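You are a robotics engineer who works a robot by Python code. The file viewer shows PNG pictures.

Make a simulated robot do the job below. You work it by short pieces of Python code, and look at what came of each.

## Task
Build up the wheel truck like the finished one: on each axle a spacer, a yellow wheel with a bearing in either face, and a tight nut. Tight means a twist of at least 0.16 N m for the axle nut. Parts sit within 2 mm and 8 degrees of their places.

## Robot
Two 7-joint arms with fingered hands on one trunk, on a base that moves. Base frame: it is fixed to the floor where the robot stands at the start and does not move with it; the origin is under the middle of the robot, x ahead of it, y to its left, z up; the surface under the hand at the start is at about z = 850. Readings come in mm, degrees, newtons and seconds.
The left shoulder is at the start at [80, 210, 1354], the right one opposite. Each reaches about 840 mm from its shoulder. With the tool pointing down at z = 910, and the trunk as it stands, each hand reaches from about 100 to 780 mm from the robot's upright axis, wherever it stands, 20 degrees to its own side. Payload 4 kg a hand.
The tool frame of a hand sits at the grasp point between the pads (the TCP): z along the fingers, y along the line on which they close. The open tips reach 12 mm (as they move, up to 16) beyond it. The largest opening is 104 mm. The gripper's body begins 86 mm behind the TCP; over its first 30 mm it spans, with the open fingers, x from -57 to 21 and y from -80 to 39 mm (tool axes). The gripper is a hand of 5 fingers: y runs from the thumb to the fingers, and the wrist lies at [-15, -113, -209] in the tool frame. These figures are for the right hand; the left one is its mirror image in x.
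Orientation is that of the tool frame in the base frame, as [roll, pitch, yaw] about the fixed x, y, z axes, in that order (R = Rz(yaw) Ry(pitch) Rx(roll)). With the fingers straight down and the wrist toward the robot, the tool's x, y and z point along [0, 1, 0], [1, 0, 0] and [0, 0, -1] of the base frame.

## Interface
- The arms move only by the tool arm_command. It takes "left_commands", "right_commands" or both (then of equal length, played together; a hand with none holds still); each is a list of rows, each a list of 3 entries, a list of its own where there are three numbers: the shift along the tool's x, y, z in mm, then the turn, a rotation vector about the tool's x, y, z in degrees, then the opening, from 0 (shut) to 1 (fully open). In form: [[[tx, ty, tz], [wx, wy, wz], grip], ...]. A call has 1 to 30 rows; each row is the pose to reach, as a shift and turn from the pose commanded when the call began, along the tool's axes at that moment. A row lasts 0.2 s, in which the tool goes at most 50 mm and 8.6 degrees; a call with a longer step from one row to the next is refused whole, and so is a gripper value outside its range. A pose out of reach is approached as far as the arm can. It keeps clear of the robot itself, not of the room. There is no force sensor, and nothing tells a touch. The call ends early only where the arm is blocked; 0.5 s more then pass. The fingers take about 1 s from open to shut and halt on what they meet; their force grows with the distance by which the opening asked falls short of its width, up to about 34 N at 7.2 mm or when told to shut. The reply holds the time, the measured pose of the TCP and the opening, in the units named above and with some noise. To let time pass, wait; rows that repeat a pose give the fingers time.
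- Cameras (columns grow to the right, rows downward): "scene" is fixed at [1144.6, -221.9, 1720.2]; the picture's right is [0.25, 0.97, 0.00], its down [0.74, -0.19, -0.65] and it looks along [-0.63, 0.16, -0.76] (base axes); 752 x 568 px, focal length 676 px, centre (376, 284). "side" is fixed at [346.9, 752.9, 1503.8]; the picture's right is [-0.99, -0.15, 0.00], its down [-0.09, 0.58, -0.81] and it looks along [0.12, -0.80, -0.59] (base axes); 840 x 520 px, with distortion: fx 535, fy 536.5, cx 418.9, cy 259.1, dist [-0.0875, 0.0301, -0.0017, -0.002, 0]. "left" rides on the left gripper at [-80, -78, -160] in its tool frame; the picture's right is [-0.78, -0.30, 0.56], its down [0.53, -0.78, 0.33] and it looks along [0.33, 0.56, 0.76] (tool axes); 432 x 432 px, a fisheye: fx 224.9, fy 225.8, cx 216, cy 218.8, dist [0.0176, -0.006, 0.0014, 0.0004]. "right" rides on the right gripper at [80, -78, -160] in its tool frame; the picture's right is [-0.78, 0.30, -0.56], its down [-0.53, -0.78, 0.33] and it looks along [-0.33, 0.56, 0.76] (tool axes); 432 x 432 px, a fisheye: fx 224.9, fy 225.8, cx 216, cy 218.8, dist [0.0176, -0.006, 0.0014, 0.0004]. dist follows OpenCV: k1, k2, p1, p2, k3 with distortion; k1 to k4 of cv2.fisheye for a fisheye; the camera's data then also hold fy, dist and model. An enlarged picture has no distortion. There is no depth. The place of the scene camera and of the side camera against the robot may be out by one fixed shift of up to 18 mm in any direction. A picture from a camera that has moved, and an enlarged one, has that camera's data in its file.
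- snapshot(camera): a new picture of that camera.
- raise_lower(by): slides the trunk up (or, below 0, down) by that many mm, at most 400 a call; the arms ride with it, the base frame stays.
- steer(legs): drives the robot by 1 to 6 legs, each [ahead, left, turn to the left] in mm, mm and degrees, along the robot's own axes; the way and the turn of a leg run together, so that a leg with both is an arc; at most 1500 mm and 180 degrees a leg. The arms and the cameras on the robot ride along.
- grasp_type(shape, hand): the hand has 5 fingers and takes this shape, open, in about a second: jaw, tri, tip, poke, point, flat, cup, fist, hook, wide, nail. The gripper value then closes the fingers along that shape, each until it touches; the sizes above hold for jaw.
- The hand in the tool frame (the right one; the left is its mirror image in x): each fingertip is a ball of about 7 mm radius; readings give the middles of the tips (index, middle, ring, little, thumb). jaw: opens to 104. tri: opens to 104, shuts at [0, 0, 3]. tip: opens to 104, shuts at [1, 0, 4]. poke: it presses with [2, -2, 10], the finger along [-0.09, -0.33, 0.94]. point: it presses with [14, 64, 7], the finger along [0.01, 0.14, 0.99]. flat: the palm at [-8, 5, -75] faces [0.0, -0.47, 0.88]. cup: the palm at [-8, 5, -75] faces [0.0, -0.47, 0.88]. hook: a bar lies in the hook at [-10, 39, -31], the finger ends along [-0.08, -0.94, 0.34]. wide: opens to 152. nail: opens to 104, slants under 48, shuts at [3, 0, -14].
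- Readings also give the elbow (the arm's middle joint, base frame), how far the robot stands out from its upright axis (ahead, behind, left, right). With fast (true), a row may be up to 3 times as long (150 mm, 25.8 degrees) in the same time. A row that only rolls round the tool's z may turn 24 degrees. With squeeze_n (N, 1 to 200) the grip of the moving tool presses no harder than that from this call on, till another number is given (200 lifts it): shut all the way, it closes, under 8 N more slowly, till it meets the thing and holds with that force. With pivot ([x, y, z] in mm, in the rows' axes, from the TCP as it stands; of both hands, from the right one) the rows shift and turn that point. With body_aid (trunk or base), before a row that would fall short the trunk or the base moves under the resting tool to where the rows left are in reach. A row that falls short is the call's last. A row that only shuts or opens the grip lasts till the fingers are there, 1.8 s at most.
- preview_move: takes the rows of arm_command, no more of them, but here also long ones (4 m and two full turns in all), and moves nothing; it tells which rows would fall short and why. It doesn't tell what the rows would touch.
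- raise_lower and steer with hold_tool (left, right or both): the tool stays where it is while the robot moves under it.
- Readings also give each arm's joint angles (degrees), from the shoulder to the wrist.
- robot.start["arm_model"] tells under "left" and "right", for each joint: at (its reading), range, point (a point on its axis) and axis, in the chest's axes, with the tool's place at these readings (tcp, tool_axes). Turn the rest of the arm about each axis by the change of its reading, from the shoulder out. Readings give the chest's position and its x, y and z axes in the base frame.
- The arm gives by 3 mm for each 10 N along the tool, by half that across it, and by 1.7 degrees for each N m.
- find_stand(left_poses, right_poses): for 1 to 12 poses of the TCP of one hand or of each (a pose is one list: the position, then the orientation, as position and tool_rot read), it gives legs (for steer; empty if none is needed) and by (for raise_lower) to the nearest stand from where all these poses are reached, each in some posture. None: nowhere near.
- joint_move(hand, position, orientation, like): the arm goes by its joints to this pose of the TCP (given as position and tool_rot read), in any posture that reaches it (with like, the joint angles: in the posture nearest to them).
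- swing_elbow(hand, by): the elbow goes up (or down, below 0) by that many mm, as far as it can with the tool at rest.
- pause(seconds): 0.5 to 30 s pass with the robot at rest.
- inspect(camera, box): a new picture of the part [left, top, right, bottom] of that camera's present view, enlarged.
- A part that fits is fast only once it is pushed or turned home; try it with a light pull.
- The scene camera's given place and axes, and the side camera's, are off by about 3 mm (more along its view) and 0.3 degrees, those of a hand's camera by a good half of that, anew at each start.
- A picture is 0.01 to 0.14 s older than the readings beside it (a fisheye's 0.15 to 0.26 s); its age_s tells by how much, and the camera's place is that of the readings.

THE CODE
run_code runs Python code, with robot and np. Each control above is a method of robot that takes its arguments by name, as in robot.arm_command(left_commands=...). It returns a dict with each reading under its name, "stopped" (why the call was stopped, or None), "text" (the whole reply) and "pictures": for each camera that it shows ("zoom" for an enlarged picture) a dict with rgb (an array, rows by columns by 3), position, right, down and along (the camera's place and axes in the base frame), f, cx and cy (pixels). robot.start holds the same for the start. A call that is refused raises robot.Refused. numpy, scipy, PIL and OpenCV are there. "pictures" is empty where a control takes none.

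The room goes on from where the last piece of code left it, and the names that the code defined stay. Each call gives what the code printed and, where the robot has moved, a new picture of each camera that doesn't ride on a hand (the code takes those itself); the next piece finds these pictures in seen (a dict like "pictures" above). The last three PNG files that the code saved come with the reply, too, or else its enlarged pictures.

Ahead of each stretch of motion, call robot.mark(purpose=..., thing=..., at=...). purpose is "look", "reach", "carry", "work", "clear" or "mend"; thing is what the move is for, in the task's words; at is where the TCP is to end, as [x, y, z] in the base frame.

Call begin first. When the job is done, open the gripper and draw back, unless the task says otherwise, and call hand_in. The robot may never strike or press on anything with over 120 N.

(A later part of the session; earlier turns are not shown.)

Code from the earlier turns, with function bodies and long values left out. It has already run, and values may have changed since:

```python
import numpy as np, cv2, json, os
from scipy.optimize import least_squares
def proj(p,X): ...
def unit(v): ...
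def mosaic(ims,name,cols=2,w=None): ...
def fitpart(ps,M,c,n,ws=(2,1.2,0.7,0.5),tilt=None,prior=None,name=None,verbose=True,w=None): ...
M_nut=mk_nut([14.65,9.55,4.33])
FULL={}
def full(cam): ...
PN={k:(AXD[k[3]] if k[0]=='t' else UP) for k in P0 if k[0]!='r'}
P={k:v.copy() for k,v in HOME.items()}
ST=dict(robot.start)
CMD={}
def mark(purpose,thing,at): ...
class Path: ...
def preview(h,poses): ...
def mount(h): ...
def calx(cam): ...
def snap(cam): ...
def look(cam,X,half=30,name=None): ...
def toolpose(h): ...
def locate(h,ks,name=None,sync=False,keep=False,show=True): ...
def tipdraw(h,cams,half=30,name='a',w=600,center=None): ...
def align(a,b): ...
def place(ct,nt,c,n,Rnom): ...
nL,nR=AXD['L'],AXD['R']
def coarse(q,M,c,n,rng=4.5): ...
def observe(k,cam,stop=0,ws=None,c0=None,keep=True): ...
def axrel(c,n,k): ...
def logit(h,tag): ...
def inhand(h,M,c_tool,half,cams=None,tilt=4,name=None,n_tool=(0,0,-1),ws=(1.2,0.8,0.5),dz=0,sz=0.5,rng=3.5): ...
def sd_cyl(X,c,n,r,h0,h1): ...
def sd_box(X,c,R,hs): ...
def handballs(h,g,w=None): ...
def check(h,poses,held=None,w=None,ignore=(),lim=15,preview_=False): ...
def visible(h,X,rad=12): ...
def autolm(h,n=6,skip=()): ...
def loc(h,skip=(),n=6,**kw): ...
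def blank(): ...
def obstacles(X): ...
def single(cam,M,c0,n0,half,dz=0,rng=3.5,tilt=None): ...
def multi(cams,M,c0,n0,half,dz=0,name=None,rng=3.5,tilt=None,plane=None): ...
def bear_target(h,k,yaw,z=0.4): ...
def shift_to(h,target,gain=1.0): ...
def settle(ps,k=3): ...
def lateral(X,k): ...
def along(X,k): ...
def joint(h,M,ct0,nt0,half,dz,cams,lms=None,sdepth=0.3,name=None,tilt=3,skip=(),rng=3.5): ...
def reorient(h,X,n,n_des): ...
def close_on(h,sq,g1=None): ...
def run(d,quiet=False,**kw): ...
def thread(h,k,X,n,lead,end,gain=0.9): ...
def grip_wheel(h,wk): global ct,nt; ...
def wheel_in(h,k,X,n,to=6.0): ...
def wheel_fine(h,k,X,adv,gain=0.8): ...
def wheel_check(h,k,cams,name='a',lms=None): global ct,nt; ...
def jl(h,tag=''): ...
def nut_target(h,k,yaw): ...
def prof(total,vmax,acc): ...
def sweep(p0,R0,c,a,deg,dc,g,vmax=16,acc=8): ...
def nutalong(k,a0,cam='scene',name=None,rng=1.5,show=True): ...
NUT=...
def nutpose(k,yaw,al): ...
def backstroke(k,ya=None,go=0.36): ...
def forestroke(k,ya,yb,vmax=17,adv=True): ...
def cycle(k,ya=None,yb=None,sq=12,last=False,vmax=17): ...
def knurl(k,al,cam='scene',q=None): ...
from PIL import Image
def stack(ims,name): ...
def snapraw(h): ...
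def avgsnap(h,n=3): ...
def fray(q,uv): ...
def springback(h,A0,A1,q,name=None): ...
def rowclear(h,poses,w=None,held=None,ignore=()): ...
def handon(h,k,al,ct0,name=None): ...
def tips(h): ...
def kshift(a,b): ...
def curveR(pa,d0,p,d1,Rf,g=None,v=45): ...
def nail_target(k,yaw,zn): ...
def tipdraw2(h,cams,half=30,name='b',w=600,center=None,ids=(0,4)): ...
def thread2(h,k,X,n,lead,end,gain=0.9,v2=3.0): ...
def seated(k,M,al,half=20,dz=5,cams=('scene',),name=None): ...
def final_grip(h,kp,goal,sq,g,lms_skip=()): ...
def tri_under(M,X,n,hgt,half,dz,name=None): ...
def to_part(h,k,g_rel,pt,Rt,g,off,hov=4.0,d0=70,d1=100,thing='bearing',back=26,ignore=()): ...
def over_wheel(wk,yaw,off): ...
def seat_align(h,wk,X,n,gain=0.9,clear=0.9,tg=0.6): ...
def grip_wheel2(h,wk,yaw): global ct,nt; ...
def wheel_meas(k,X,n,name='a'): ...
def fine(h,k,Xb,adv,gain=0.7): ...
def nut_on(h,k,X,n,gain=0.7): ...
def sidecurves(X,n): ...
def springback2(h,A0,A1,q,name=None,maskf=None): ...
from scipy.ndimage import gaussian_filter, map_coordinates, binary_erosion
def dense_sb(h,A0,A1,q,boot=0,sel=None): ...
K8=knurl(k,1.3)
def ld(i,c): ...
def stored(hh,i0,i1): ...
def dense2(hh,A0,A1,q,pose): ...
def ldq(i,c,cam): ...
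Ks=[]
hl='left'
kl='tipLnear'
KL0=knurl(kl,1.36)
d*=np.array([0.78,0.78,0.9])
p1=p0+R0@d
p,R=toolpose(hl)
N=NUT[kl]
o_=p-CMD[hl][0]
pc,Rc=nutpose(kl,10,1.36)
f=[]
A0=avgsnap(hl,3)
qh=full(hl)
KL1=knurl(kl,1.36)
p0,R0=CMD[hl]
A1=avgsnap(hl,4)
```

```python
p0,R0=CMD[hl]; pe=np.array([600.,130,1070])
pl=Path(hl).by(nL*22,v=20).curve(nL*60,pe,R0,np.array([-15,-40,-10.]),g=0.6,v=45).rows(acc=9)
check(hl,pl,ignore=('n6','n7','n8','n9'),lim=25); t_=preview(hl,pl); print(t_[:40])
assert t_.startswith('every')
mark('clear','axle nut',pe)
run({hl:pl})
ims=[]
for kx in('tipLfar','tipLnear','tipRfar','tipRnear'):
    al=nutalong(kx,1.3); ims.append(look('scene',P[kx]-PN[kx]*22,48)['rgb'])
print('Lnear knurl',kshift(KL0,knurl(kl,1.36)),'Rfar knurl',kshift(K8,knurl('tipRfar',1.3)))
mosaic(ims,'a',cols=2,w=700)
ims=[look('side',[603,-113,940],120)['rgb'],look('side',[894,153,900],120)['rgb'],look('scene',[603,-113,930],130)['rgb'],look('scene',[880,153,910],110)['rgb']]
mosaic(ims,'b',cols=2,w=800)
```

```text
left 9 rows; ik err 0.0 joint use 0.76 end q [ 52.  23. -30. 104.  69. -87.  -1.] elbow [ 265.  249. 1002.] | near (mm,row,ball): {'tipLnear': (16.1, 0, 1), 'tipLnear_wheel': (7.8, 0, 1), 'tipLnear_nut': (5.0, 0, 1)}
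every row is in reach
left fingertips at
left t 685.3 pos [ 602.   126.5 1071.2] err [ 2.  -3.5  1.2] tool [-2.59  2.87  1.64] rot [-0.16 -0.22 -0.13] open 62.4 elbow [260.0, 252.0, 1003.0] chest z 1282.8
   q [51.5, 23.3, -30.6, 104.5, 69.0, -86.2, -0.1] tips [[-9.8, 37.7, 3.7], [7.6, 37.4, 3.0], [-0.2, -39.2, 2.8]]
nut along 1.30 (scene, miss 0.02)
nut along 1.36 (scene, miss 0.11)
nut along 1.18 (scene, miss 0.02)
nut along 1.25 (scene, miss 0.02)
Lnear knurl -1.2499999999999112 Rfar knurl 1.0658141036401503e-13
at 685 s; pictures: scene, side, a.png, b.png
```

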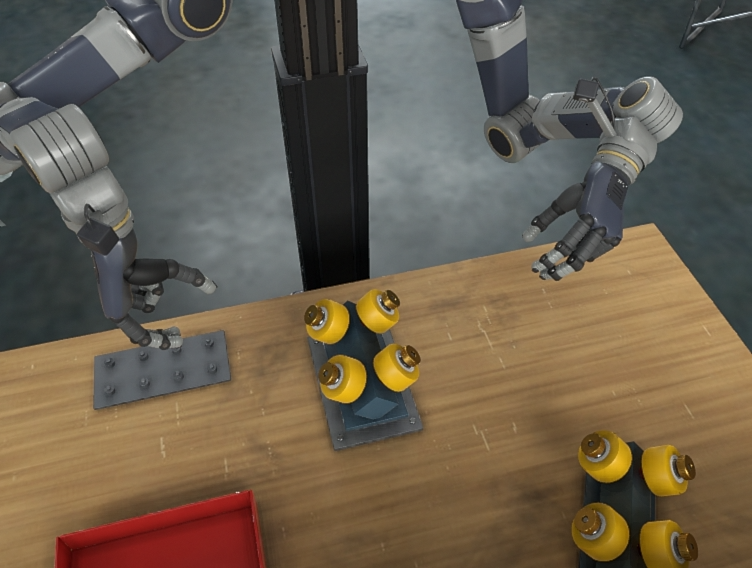

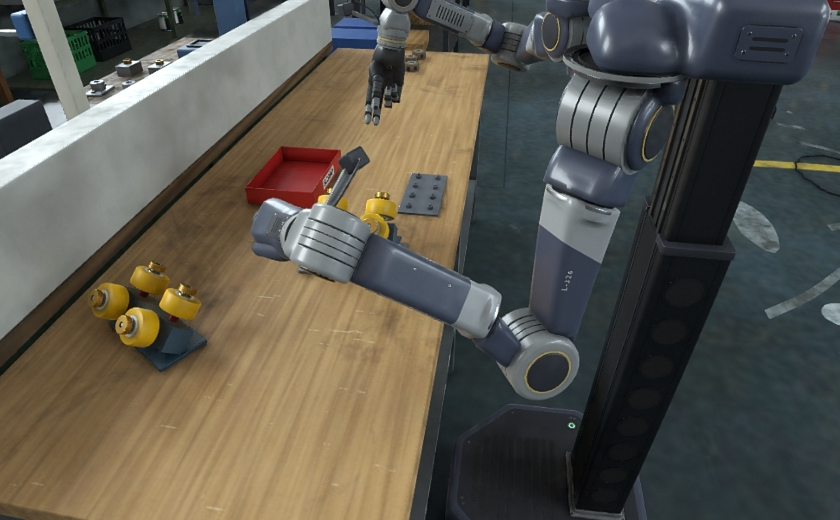

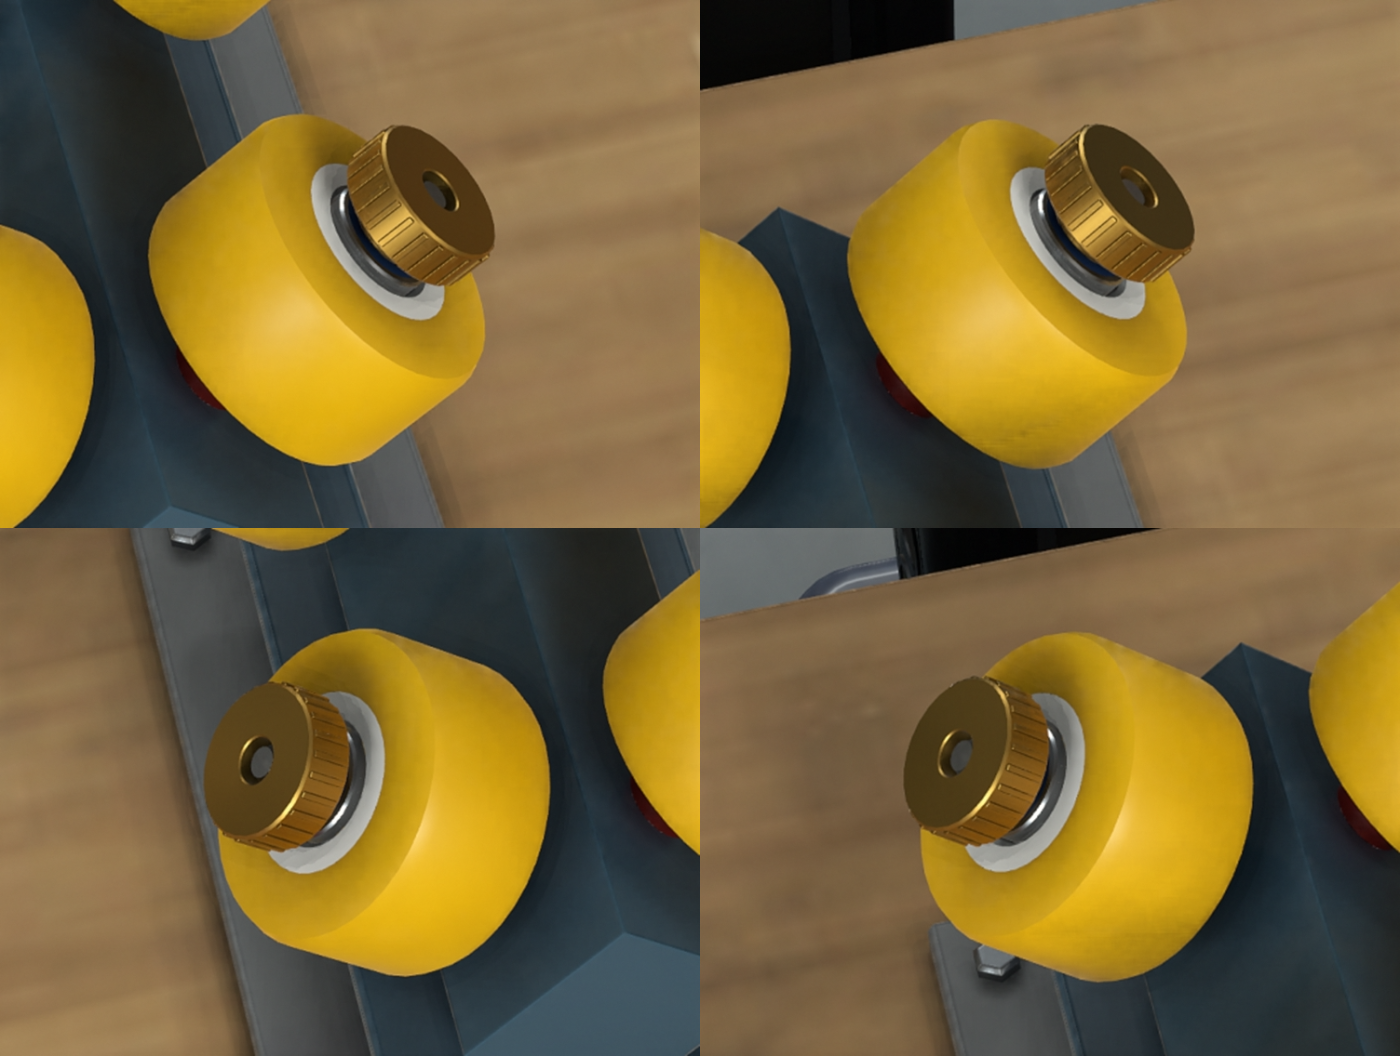

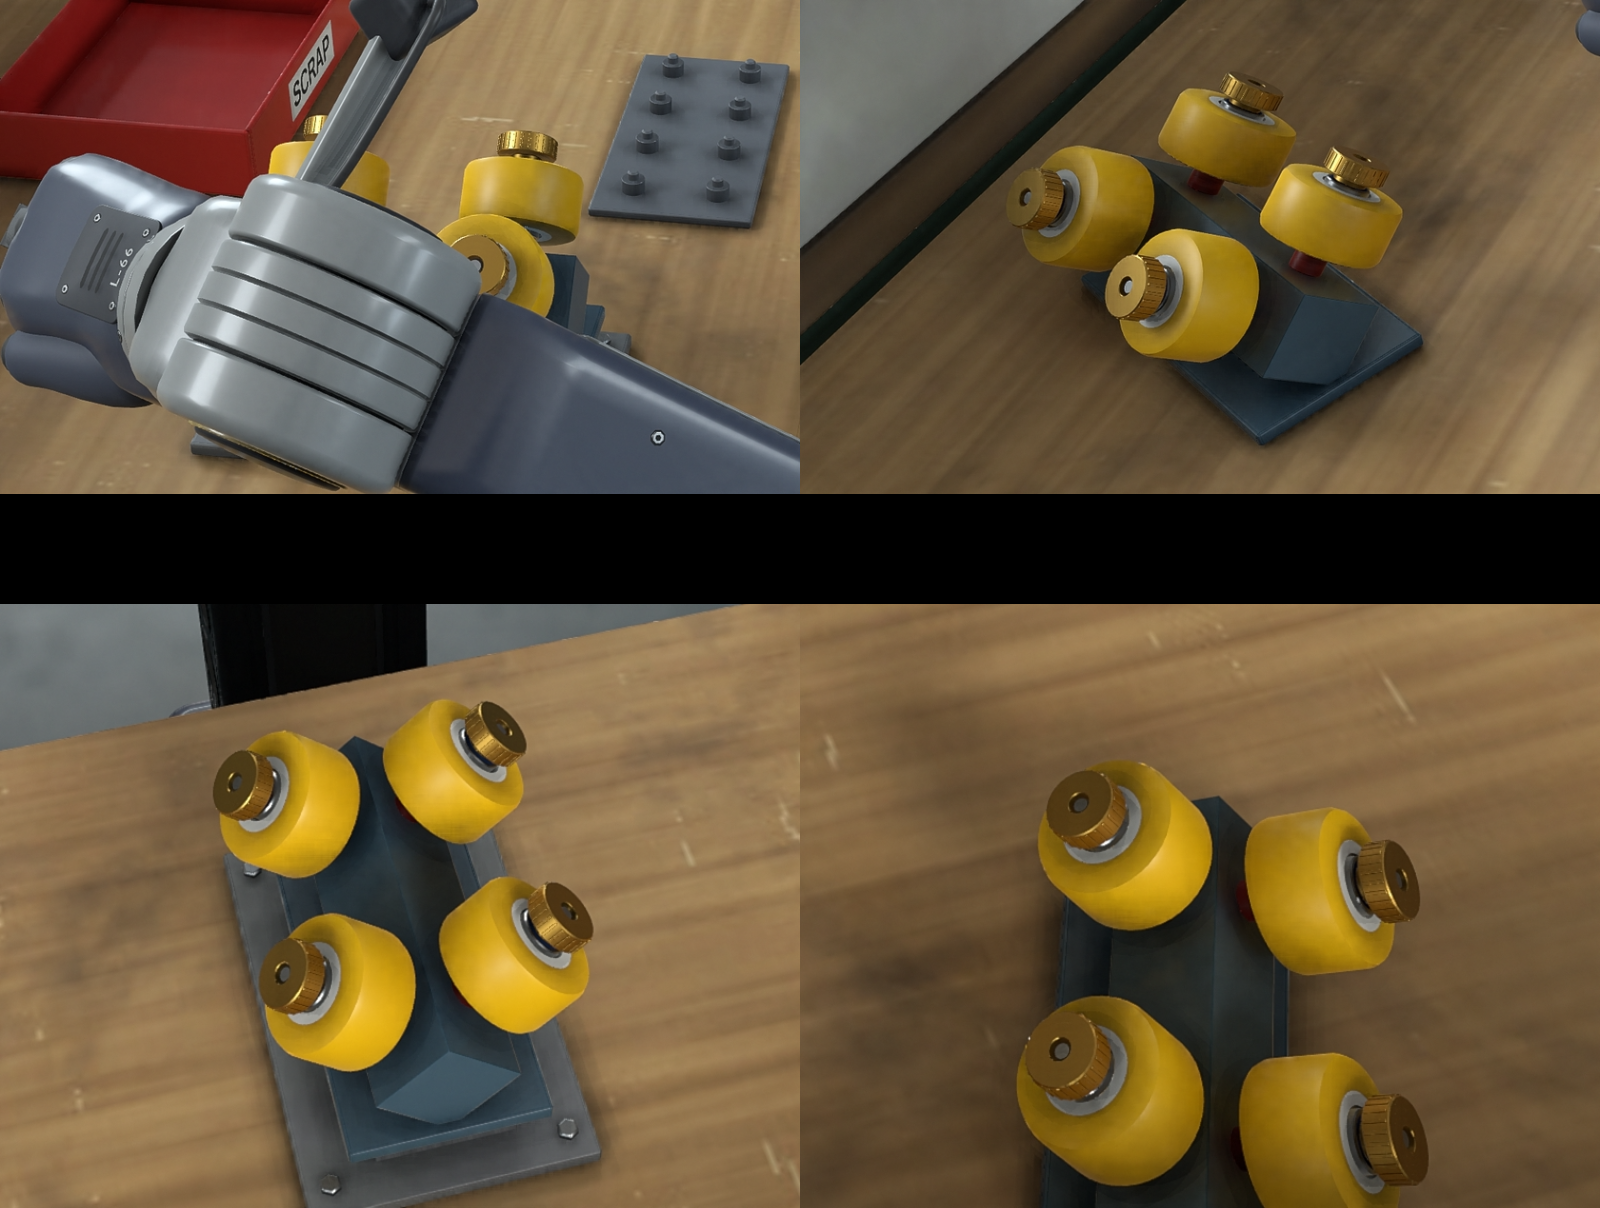

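```python
KL2=knurl(kl,1.36); KL3=knurl(kl,1.36)
stack([Ks[-1],KL0,KL1,KL2],'kn'); print(kshift(KL0,KL2),kshift(KL2,KL3),kshift(Ks[-1],KL2))
def ksh2(a,b,lo,hi):
    from scipy.ndimage import gaussian_filter1d as gf
    ga=a[15:60].astype(float).mean((0,2)); gb=b[15:60].astype(float).mean((0,2)); ga=ga-gf(ga,4); gb=gb-gf(gb,4); xs=np.arange(lo,hi); ss=np.arange(-30,30,0.1)
    from scipy.interpolate import CubicSpline as CS
    cs=CS(np.arange(len(gb)),gb); return round(ss[np.argmax([ga[xs]@cs(xs+s) for s in ss])]*0.25,2)
for lo,hi in((20,120),(120,240),(240,360),(360,450)): print(lo,hi,ksh2(KL0,KL2,lo,hi),ksh2(KL0,KL1,lo,hi),ksh2(Ks[-1],KL0,lo,hi))
```

```text
-1.2499999999999112 1.0658141036401503e-13 -0.9999999999999076
20 120 -1.12 -0.25 -0.02
120 240 -1.12 -4.7 0.03
240 360 -1.12 -0.92 0.0
360 450 -1.15 5.45 0.08
at 685 s; pictures: kn.png
```

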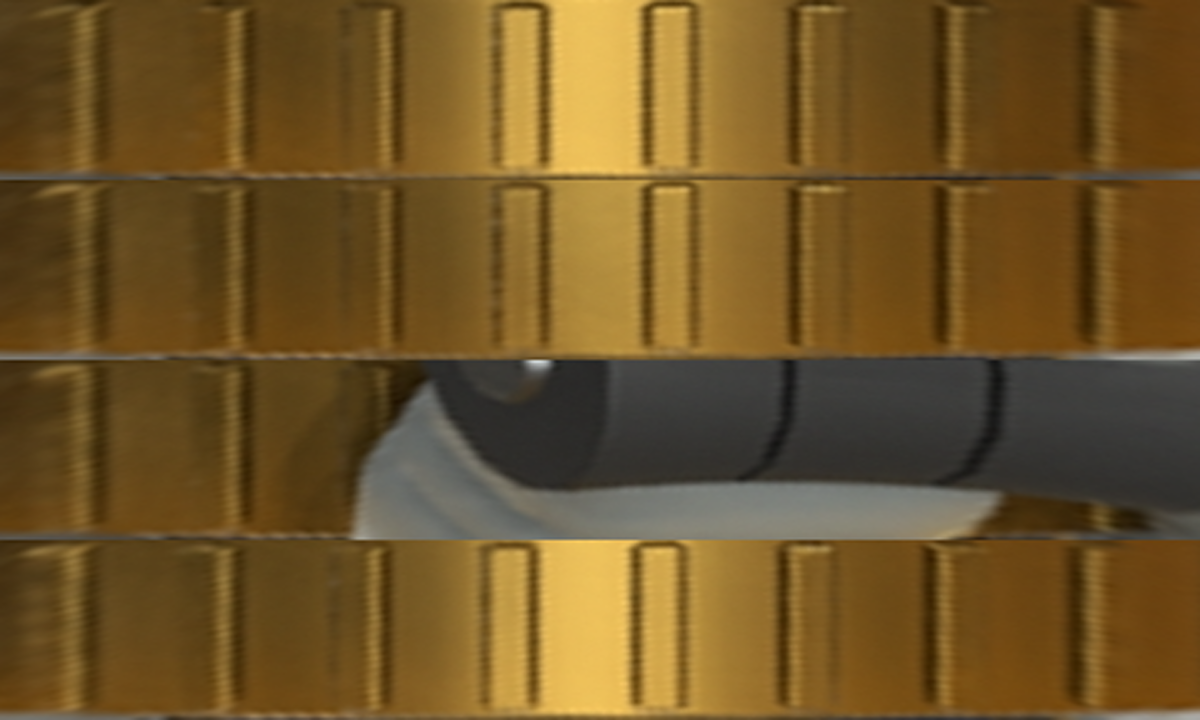

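```python
qa=[ldq(i,'zoom','scene') for i in(2394,2395)]
qb=[look('scene',P[kl]+nL*1.36-nL*5,24),look('scene',P[kl]+nL*1.36-nL*5,26)]
def fit_al(q,a0=1.36):
    c1=P[kl]+nL*a0; d=unit(c1-q['position'])
    c,n_=fitpart([q],M_nut,c1,nL,ws=(0.7,0.5,0.4),verbose=False,tilt=None,prior=lambda c:np.r_[((c-c1)@d)/0.3,(c-c1)/20])
    d=unit(c-q['position']); s=np.linalg.lstsq(np.c_[nL,-d],q['position']-P[kl],rcond=None)[0]; return round(s[0],3)
print('before',[fit_al(q) for q in qa],'after',[fit_al(q) for q in qb])
for a_,b_ in zip(qa,qb):
    print(a_['f'],b_['f'],a_['cx'],b_['cx'],abs(a_['along']-b_['along']).max())
    g0=a_['rgb'].astype(float).mean(2); g1=b_['rgb'].astype(float).mean(2)
    H,W=g0.shape
    def ring(r0,r1,z,ths=(0,360)):
        m=np.zeros((H,W),np.uint8)
        for r in np.arange(r0,r1,0.1):
            th=np.radians(np.arange(*ths,0.3)); e1=np.array([1.,0,0]); e2=np.cross(nL,e1)
            uv=proj(a_,P[kl]+nL*z+r*(np.cos(th)[:,None]*e1+np.sin(th)[:,None]*e2)).round().astype(int); ok=(uv[:,0]>0)&(uv[:,0]<W-1)&(uv[:,1]>0)&(uv[:,1]<H-1); m[uv[ok,1],uv[ok,0]]=1
        return np.argwhere(m)
    hp=lambda g:gaussian_filter(np.log(g+10),1.5)-gaussian_filter(np.log(g+10),6)
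    G0,G1=hp(g0),hp(g1); dv=(proj(a_,P[kl]+nL*2)-proj(a_,P[kl]+nL))[0]
    for nm,pts in(('bore rim',ring(3.6,5.4,1.2)),('nut outer rim',ring(13.3,15.0,1.2)),('wheel hub (fixed)',ring(14,16.5,-15.15,(-150,-20)))):
        f=lambda x:x[1]*map_coordinates(G1,[pts[:,0]+x[0]*dv[1],pts[:,1]+x[0]*dv[0]],order=1)-G0[pts[:,0],pts[:,1]]
        print('  ',nm,'moved along %.3f mm'%least_squares(f,[0.001,1.],loss='soft_l1',f_scale=0.02,diff_step=None,x_scale=[.05,1]).x[0])
mosaic([qa[0]['rgb'],qb[0]['rgb']],'a',cols=2,w=752)
```

```text
before [np.float64(1.321), np.float64(1.354)] after [np.float64(1.319), np.float64(1.358)]
10820.2 10820.2 136.0 136.0 0.0
   bore rim moved along -0.006 mm
   nut outer rim moved along -0.004 mm
   wheel hub (fixed) moved along 0.000 mm
10594.8 10594.8 141.0 141.0 0.0
   bore rim moved along -0.006 mm
   nut outer rim moved along -0.004 mm
   wheel hub (fixed) moved along 0.001 mm
at 685 s; pictures: a.png
```

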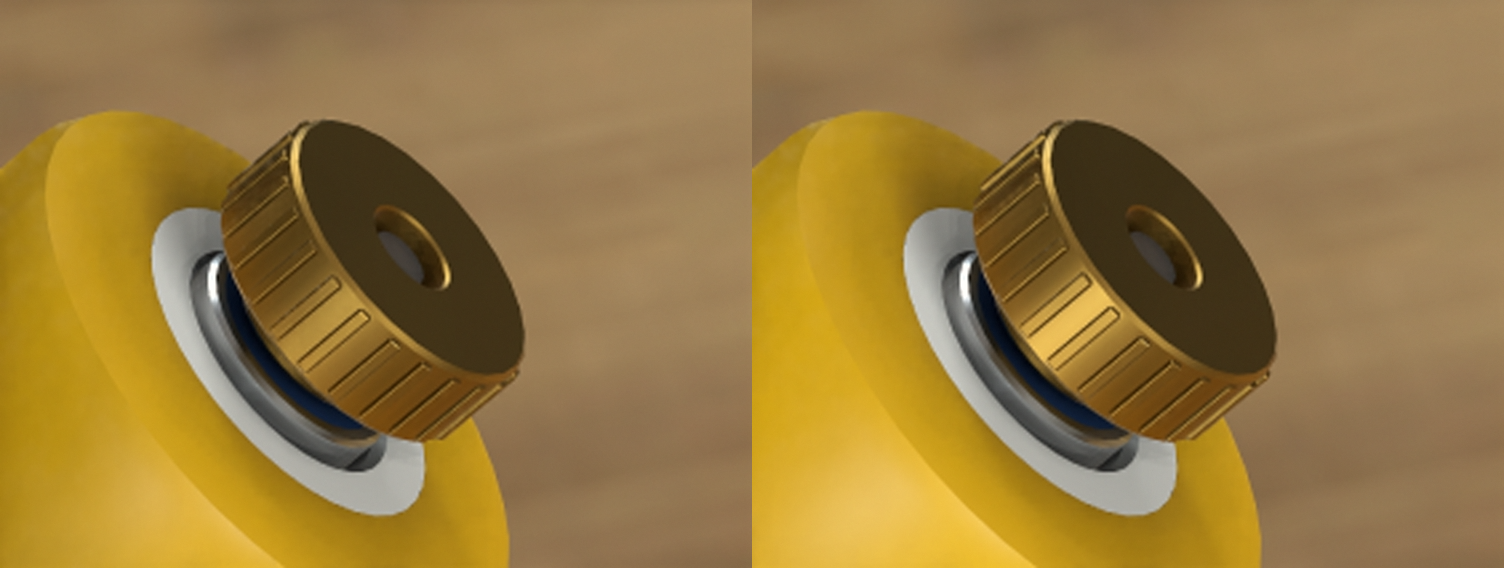

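```python
a0=robot.start['pictures']['scene']['rgb']; a1=robot.snapshot(camera='scene')['pictures']['scene']['rgb']
df=np.clip(np.abs(gaussian_filter(a0.astype(float),(1,1,0))-gaussian_filter(a1.astype(float),(1,1,0)))*3,0,255).astype(np.uint8)
Image.fromarray(np.vstack([np.hstack([a0,a1]),np.hstack([df,np.zeros_like(df)])])).save('a.png')
ims=[look('left',[603,-113,935],95)['rgb'],look('right',[603,-113,935],95)]
ims=[i if isinstance(i,np.ndarray) else i['rgb'] for i in ims if i is not None]
mosaic(ims,'b',cols=len(ims),w=800)
print(ST['left_opening'],ST['right_opening'],ST['left_position'],ST['right_position'])
```

```text
62.4 61.0 [602.0, 126.5, 1071.2] [600.4, -320.6, 1084.6]
at 685 s; pictures: a.png, b.png
```

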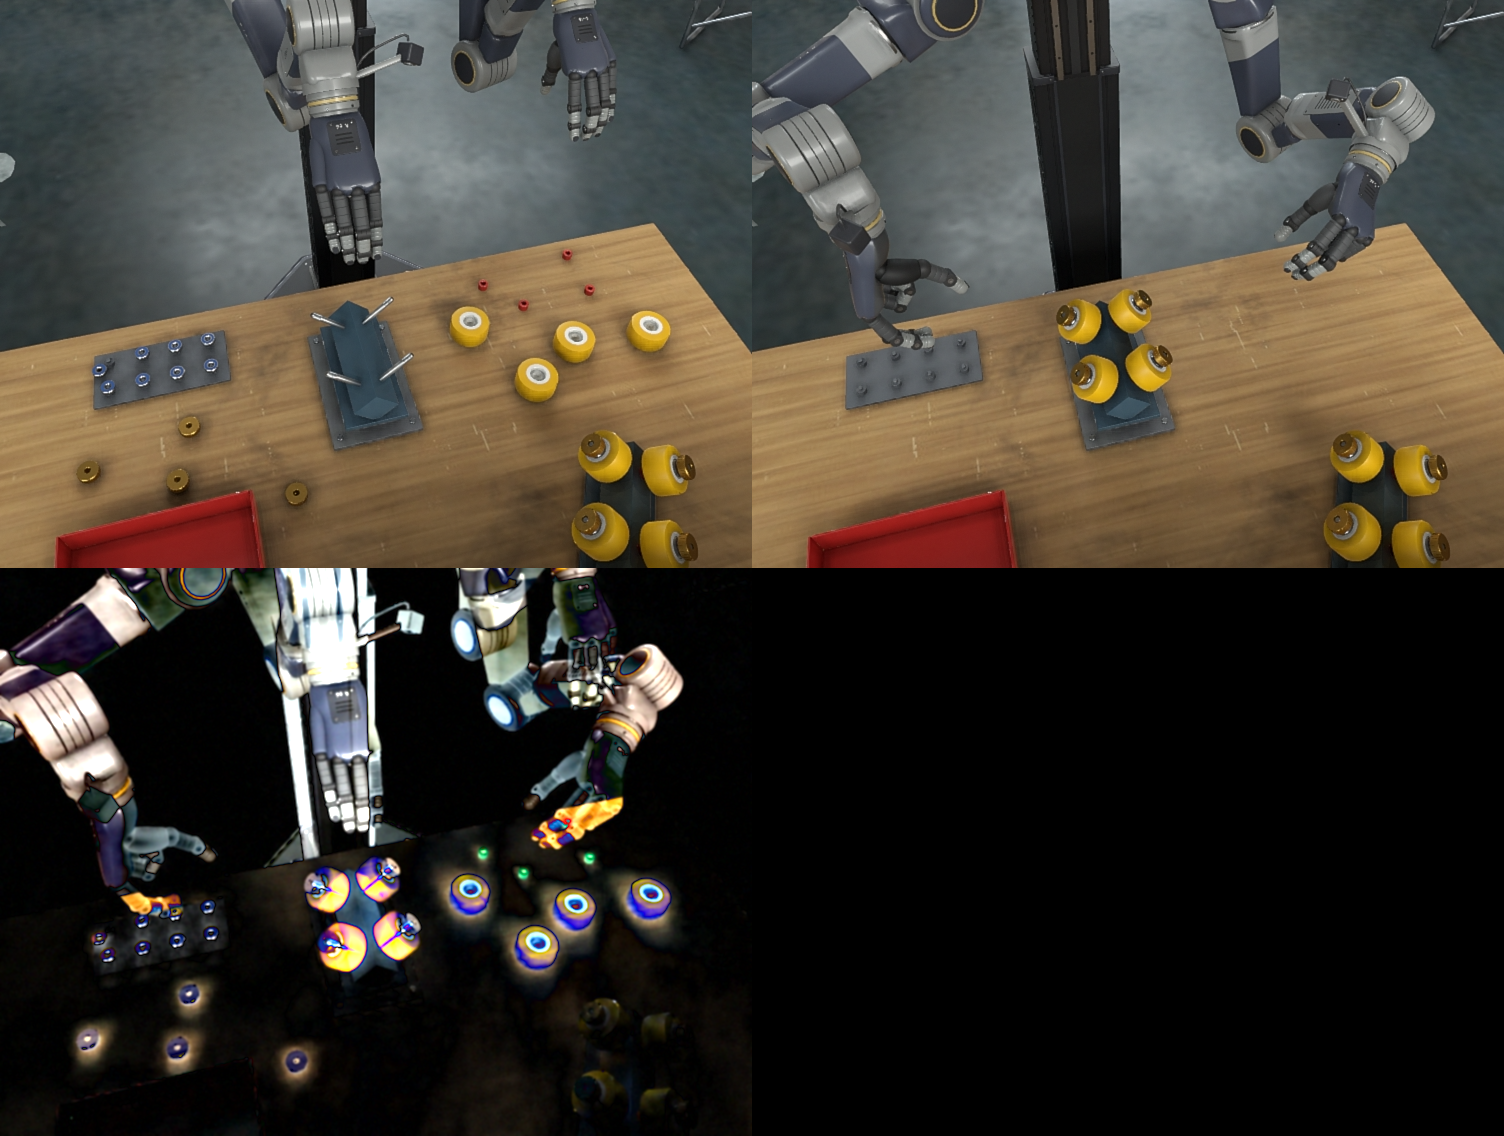

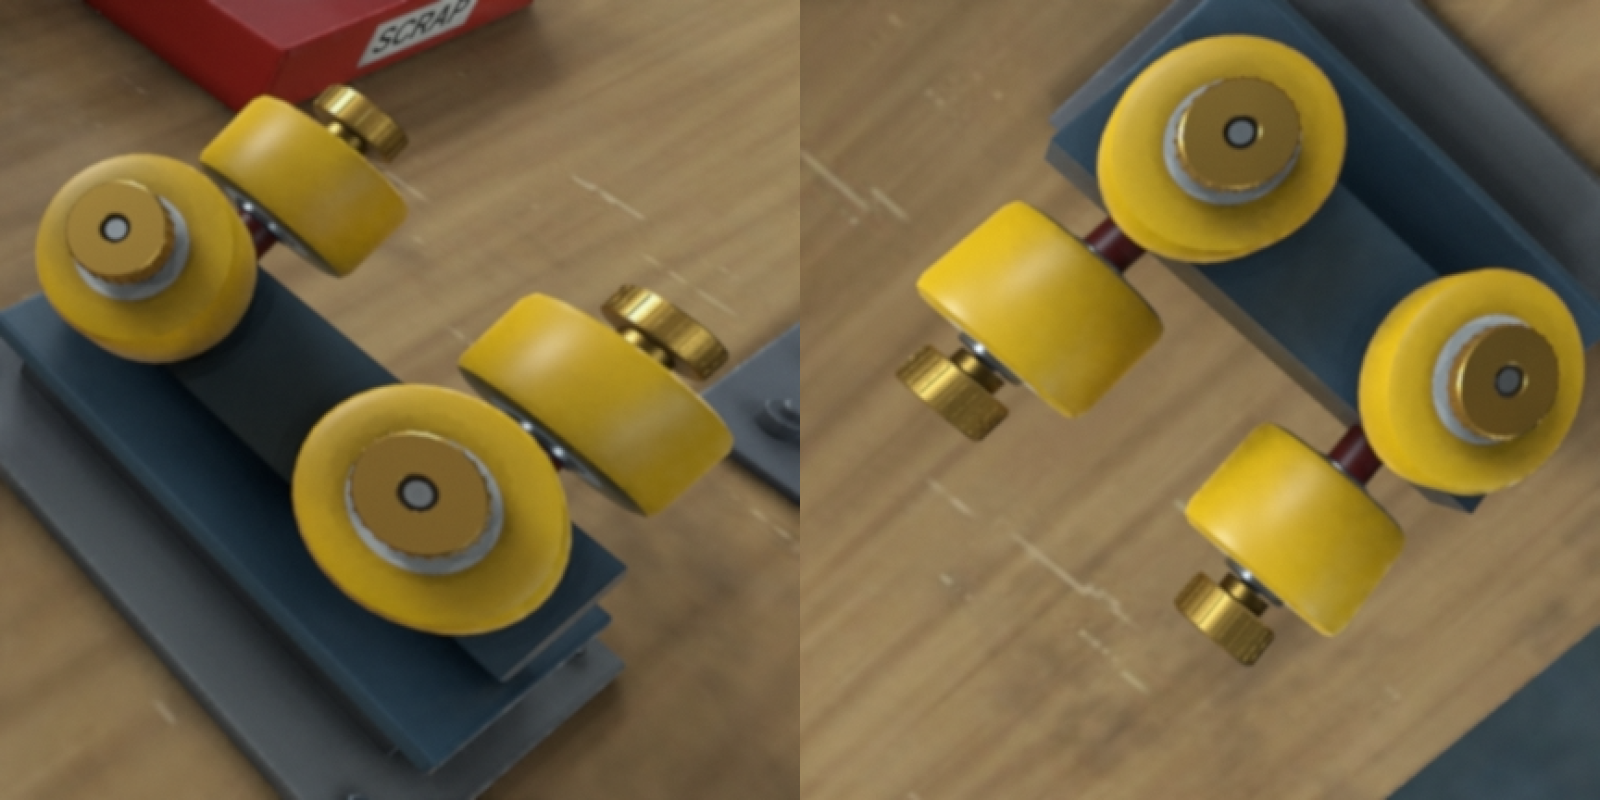

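Request:
hand_in()

```text
Handed in.
```

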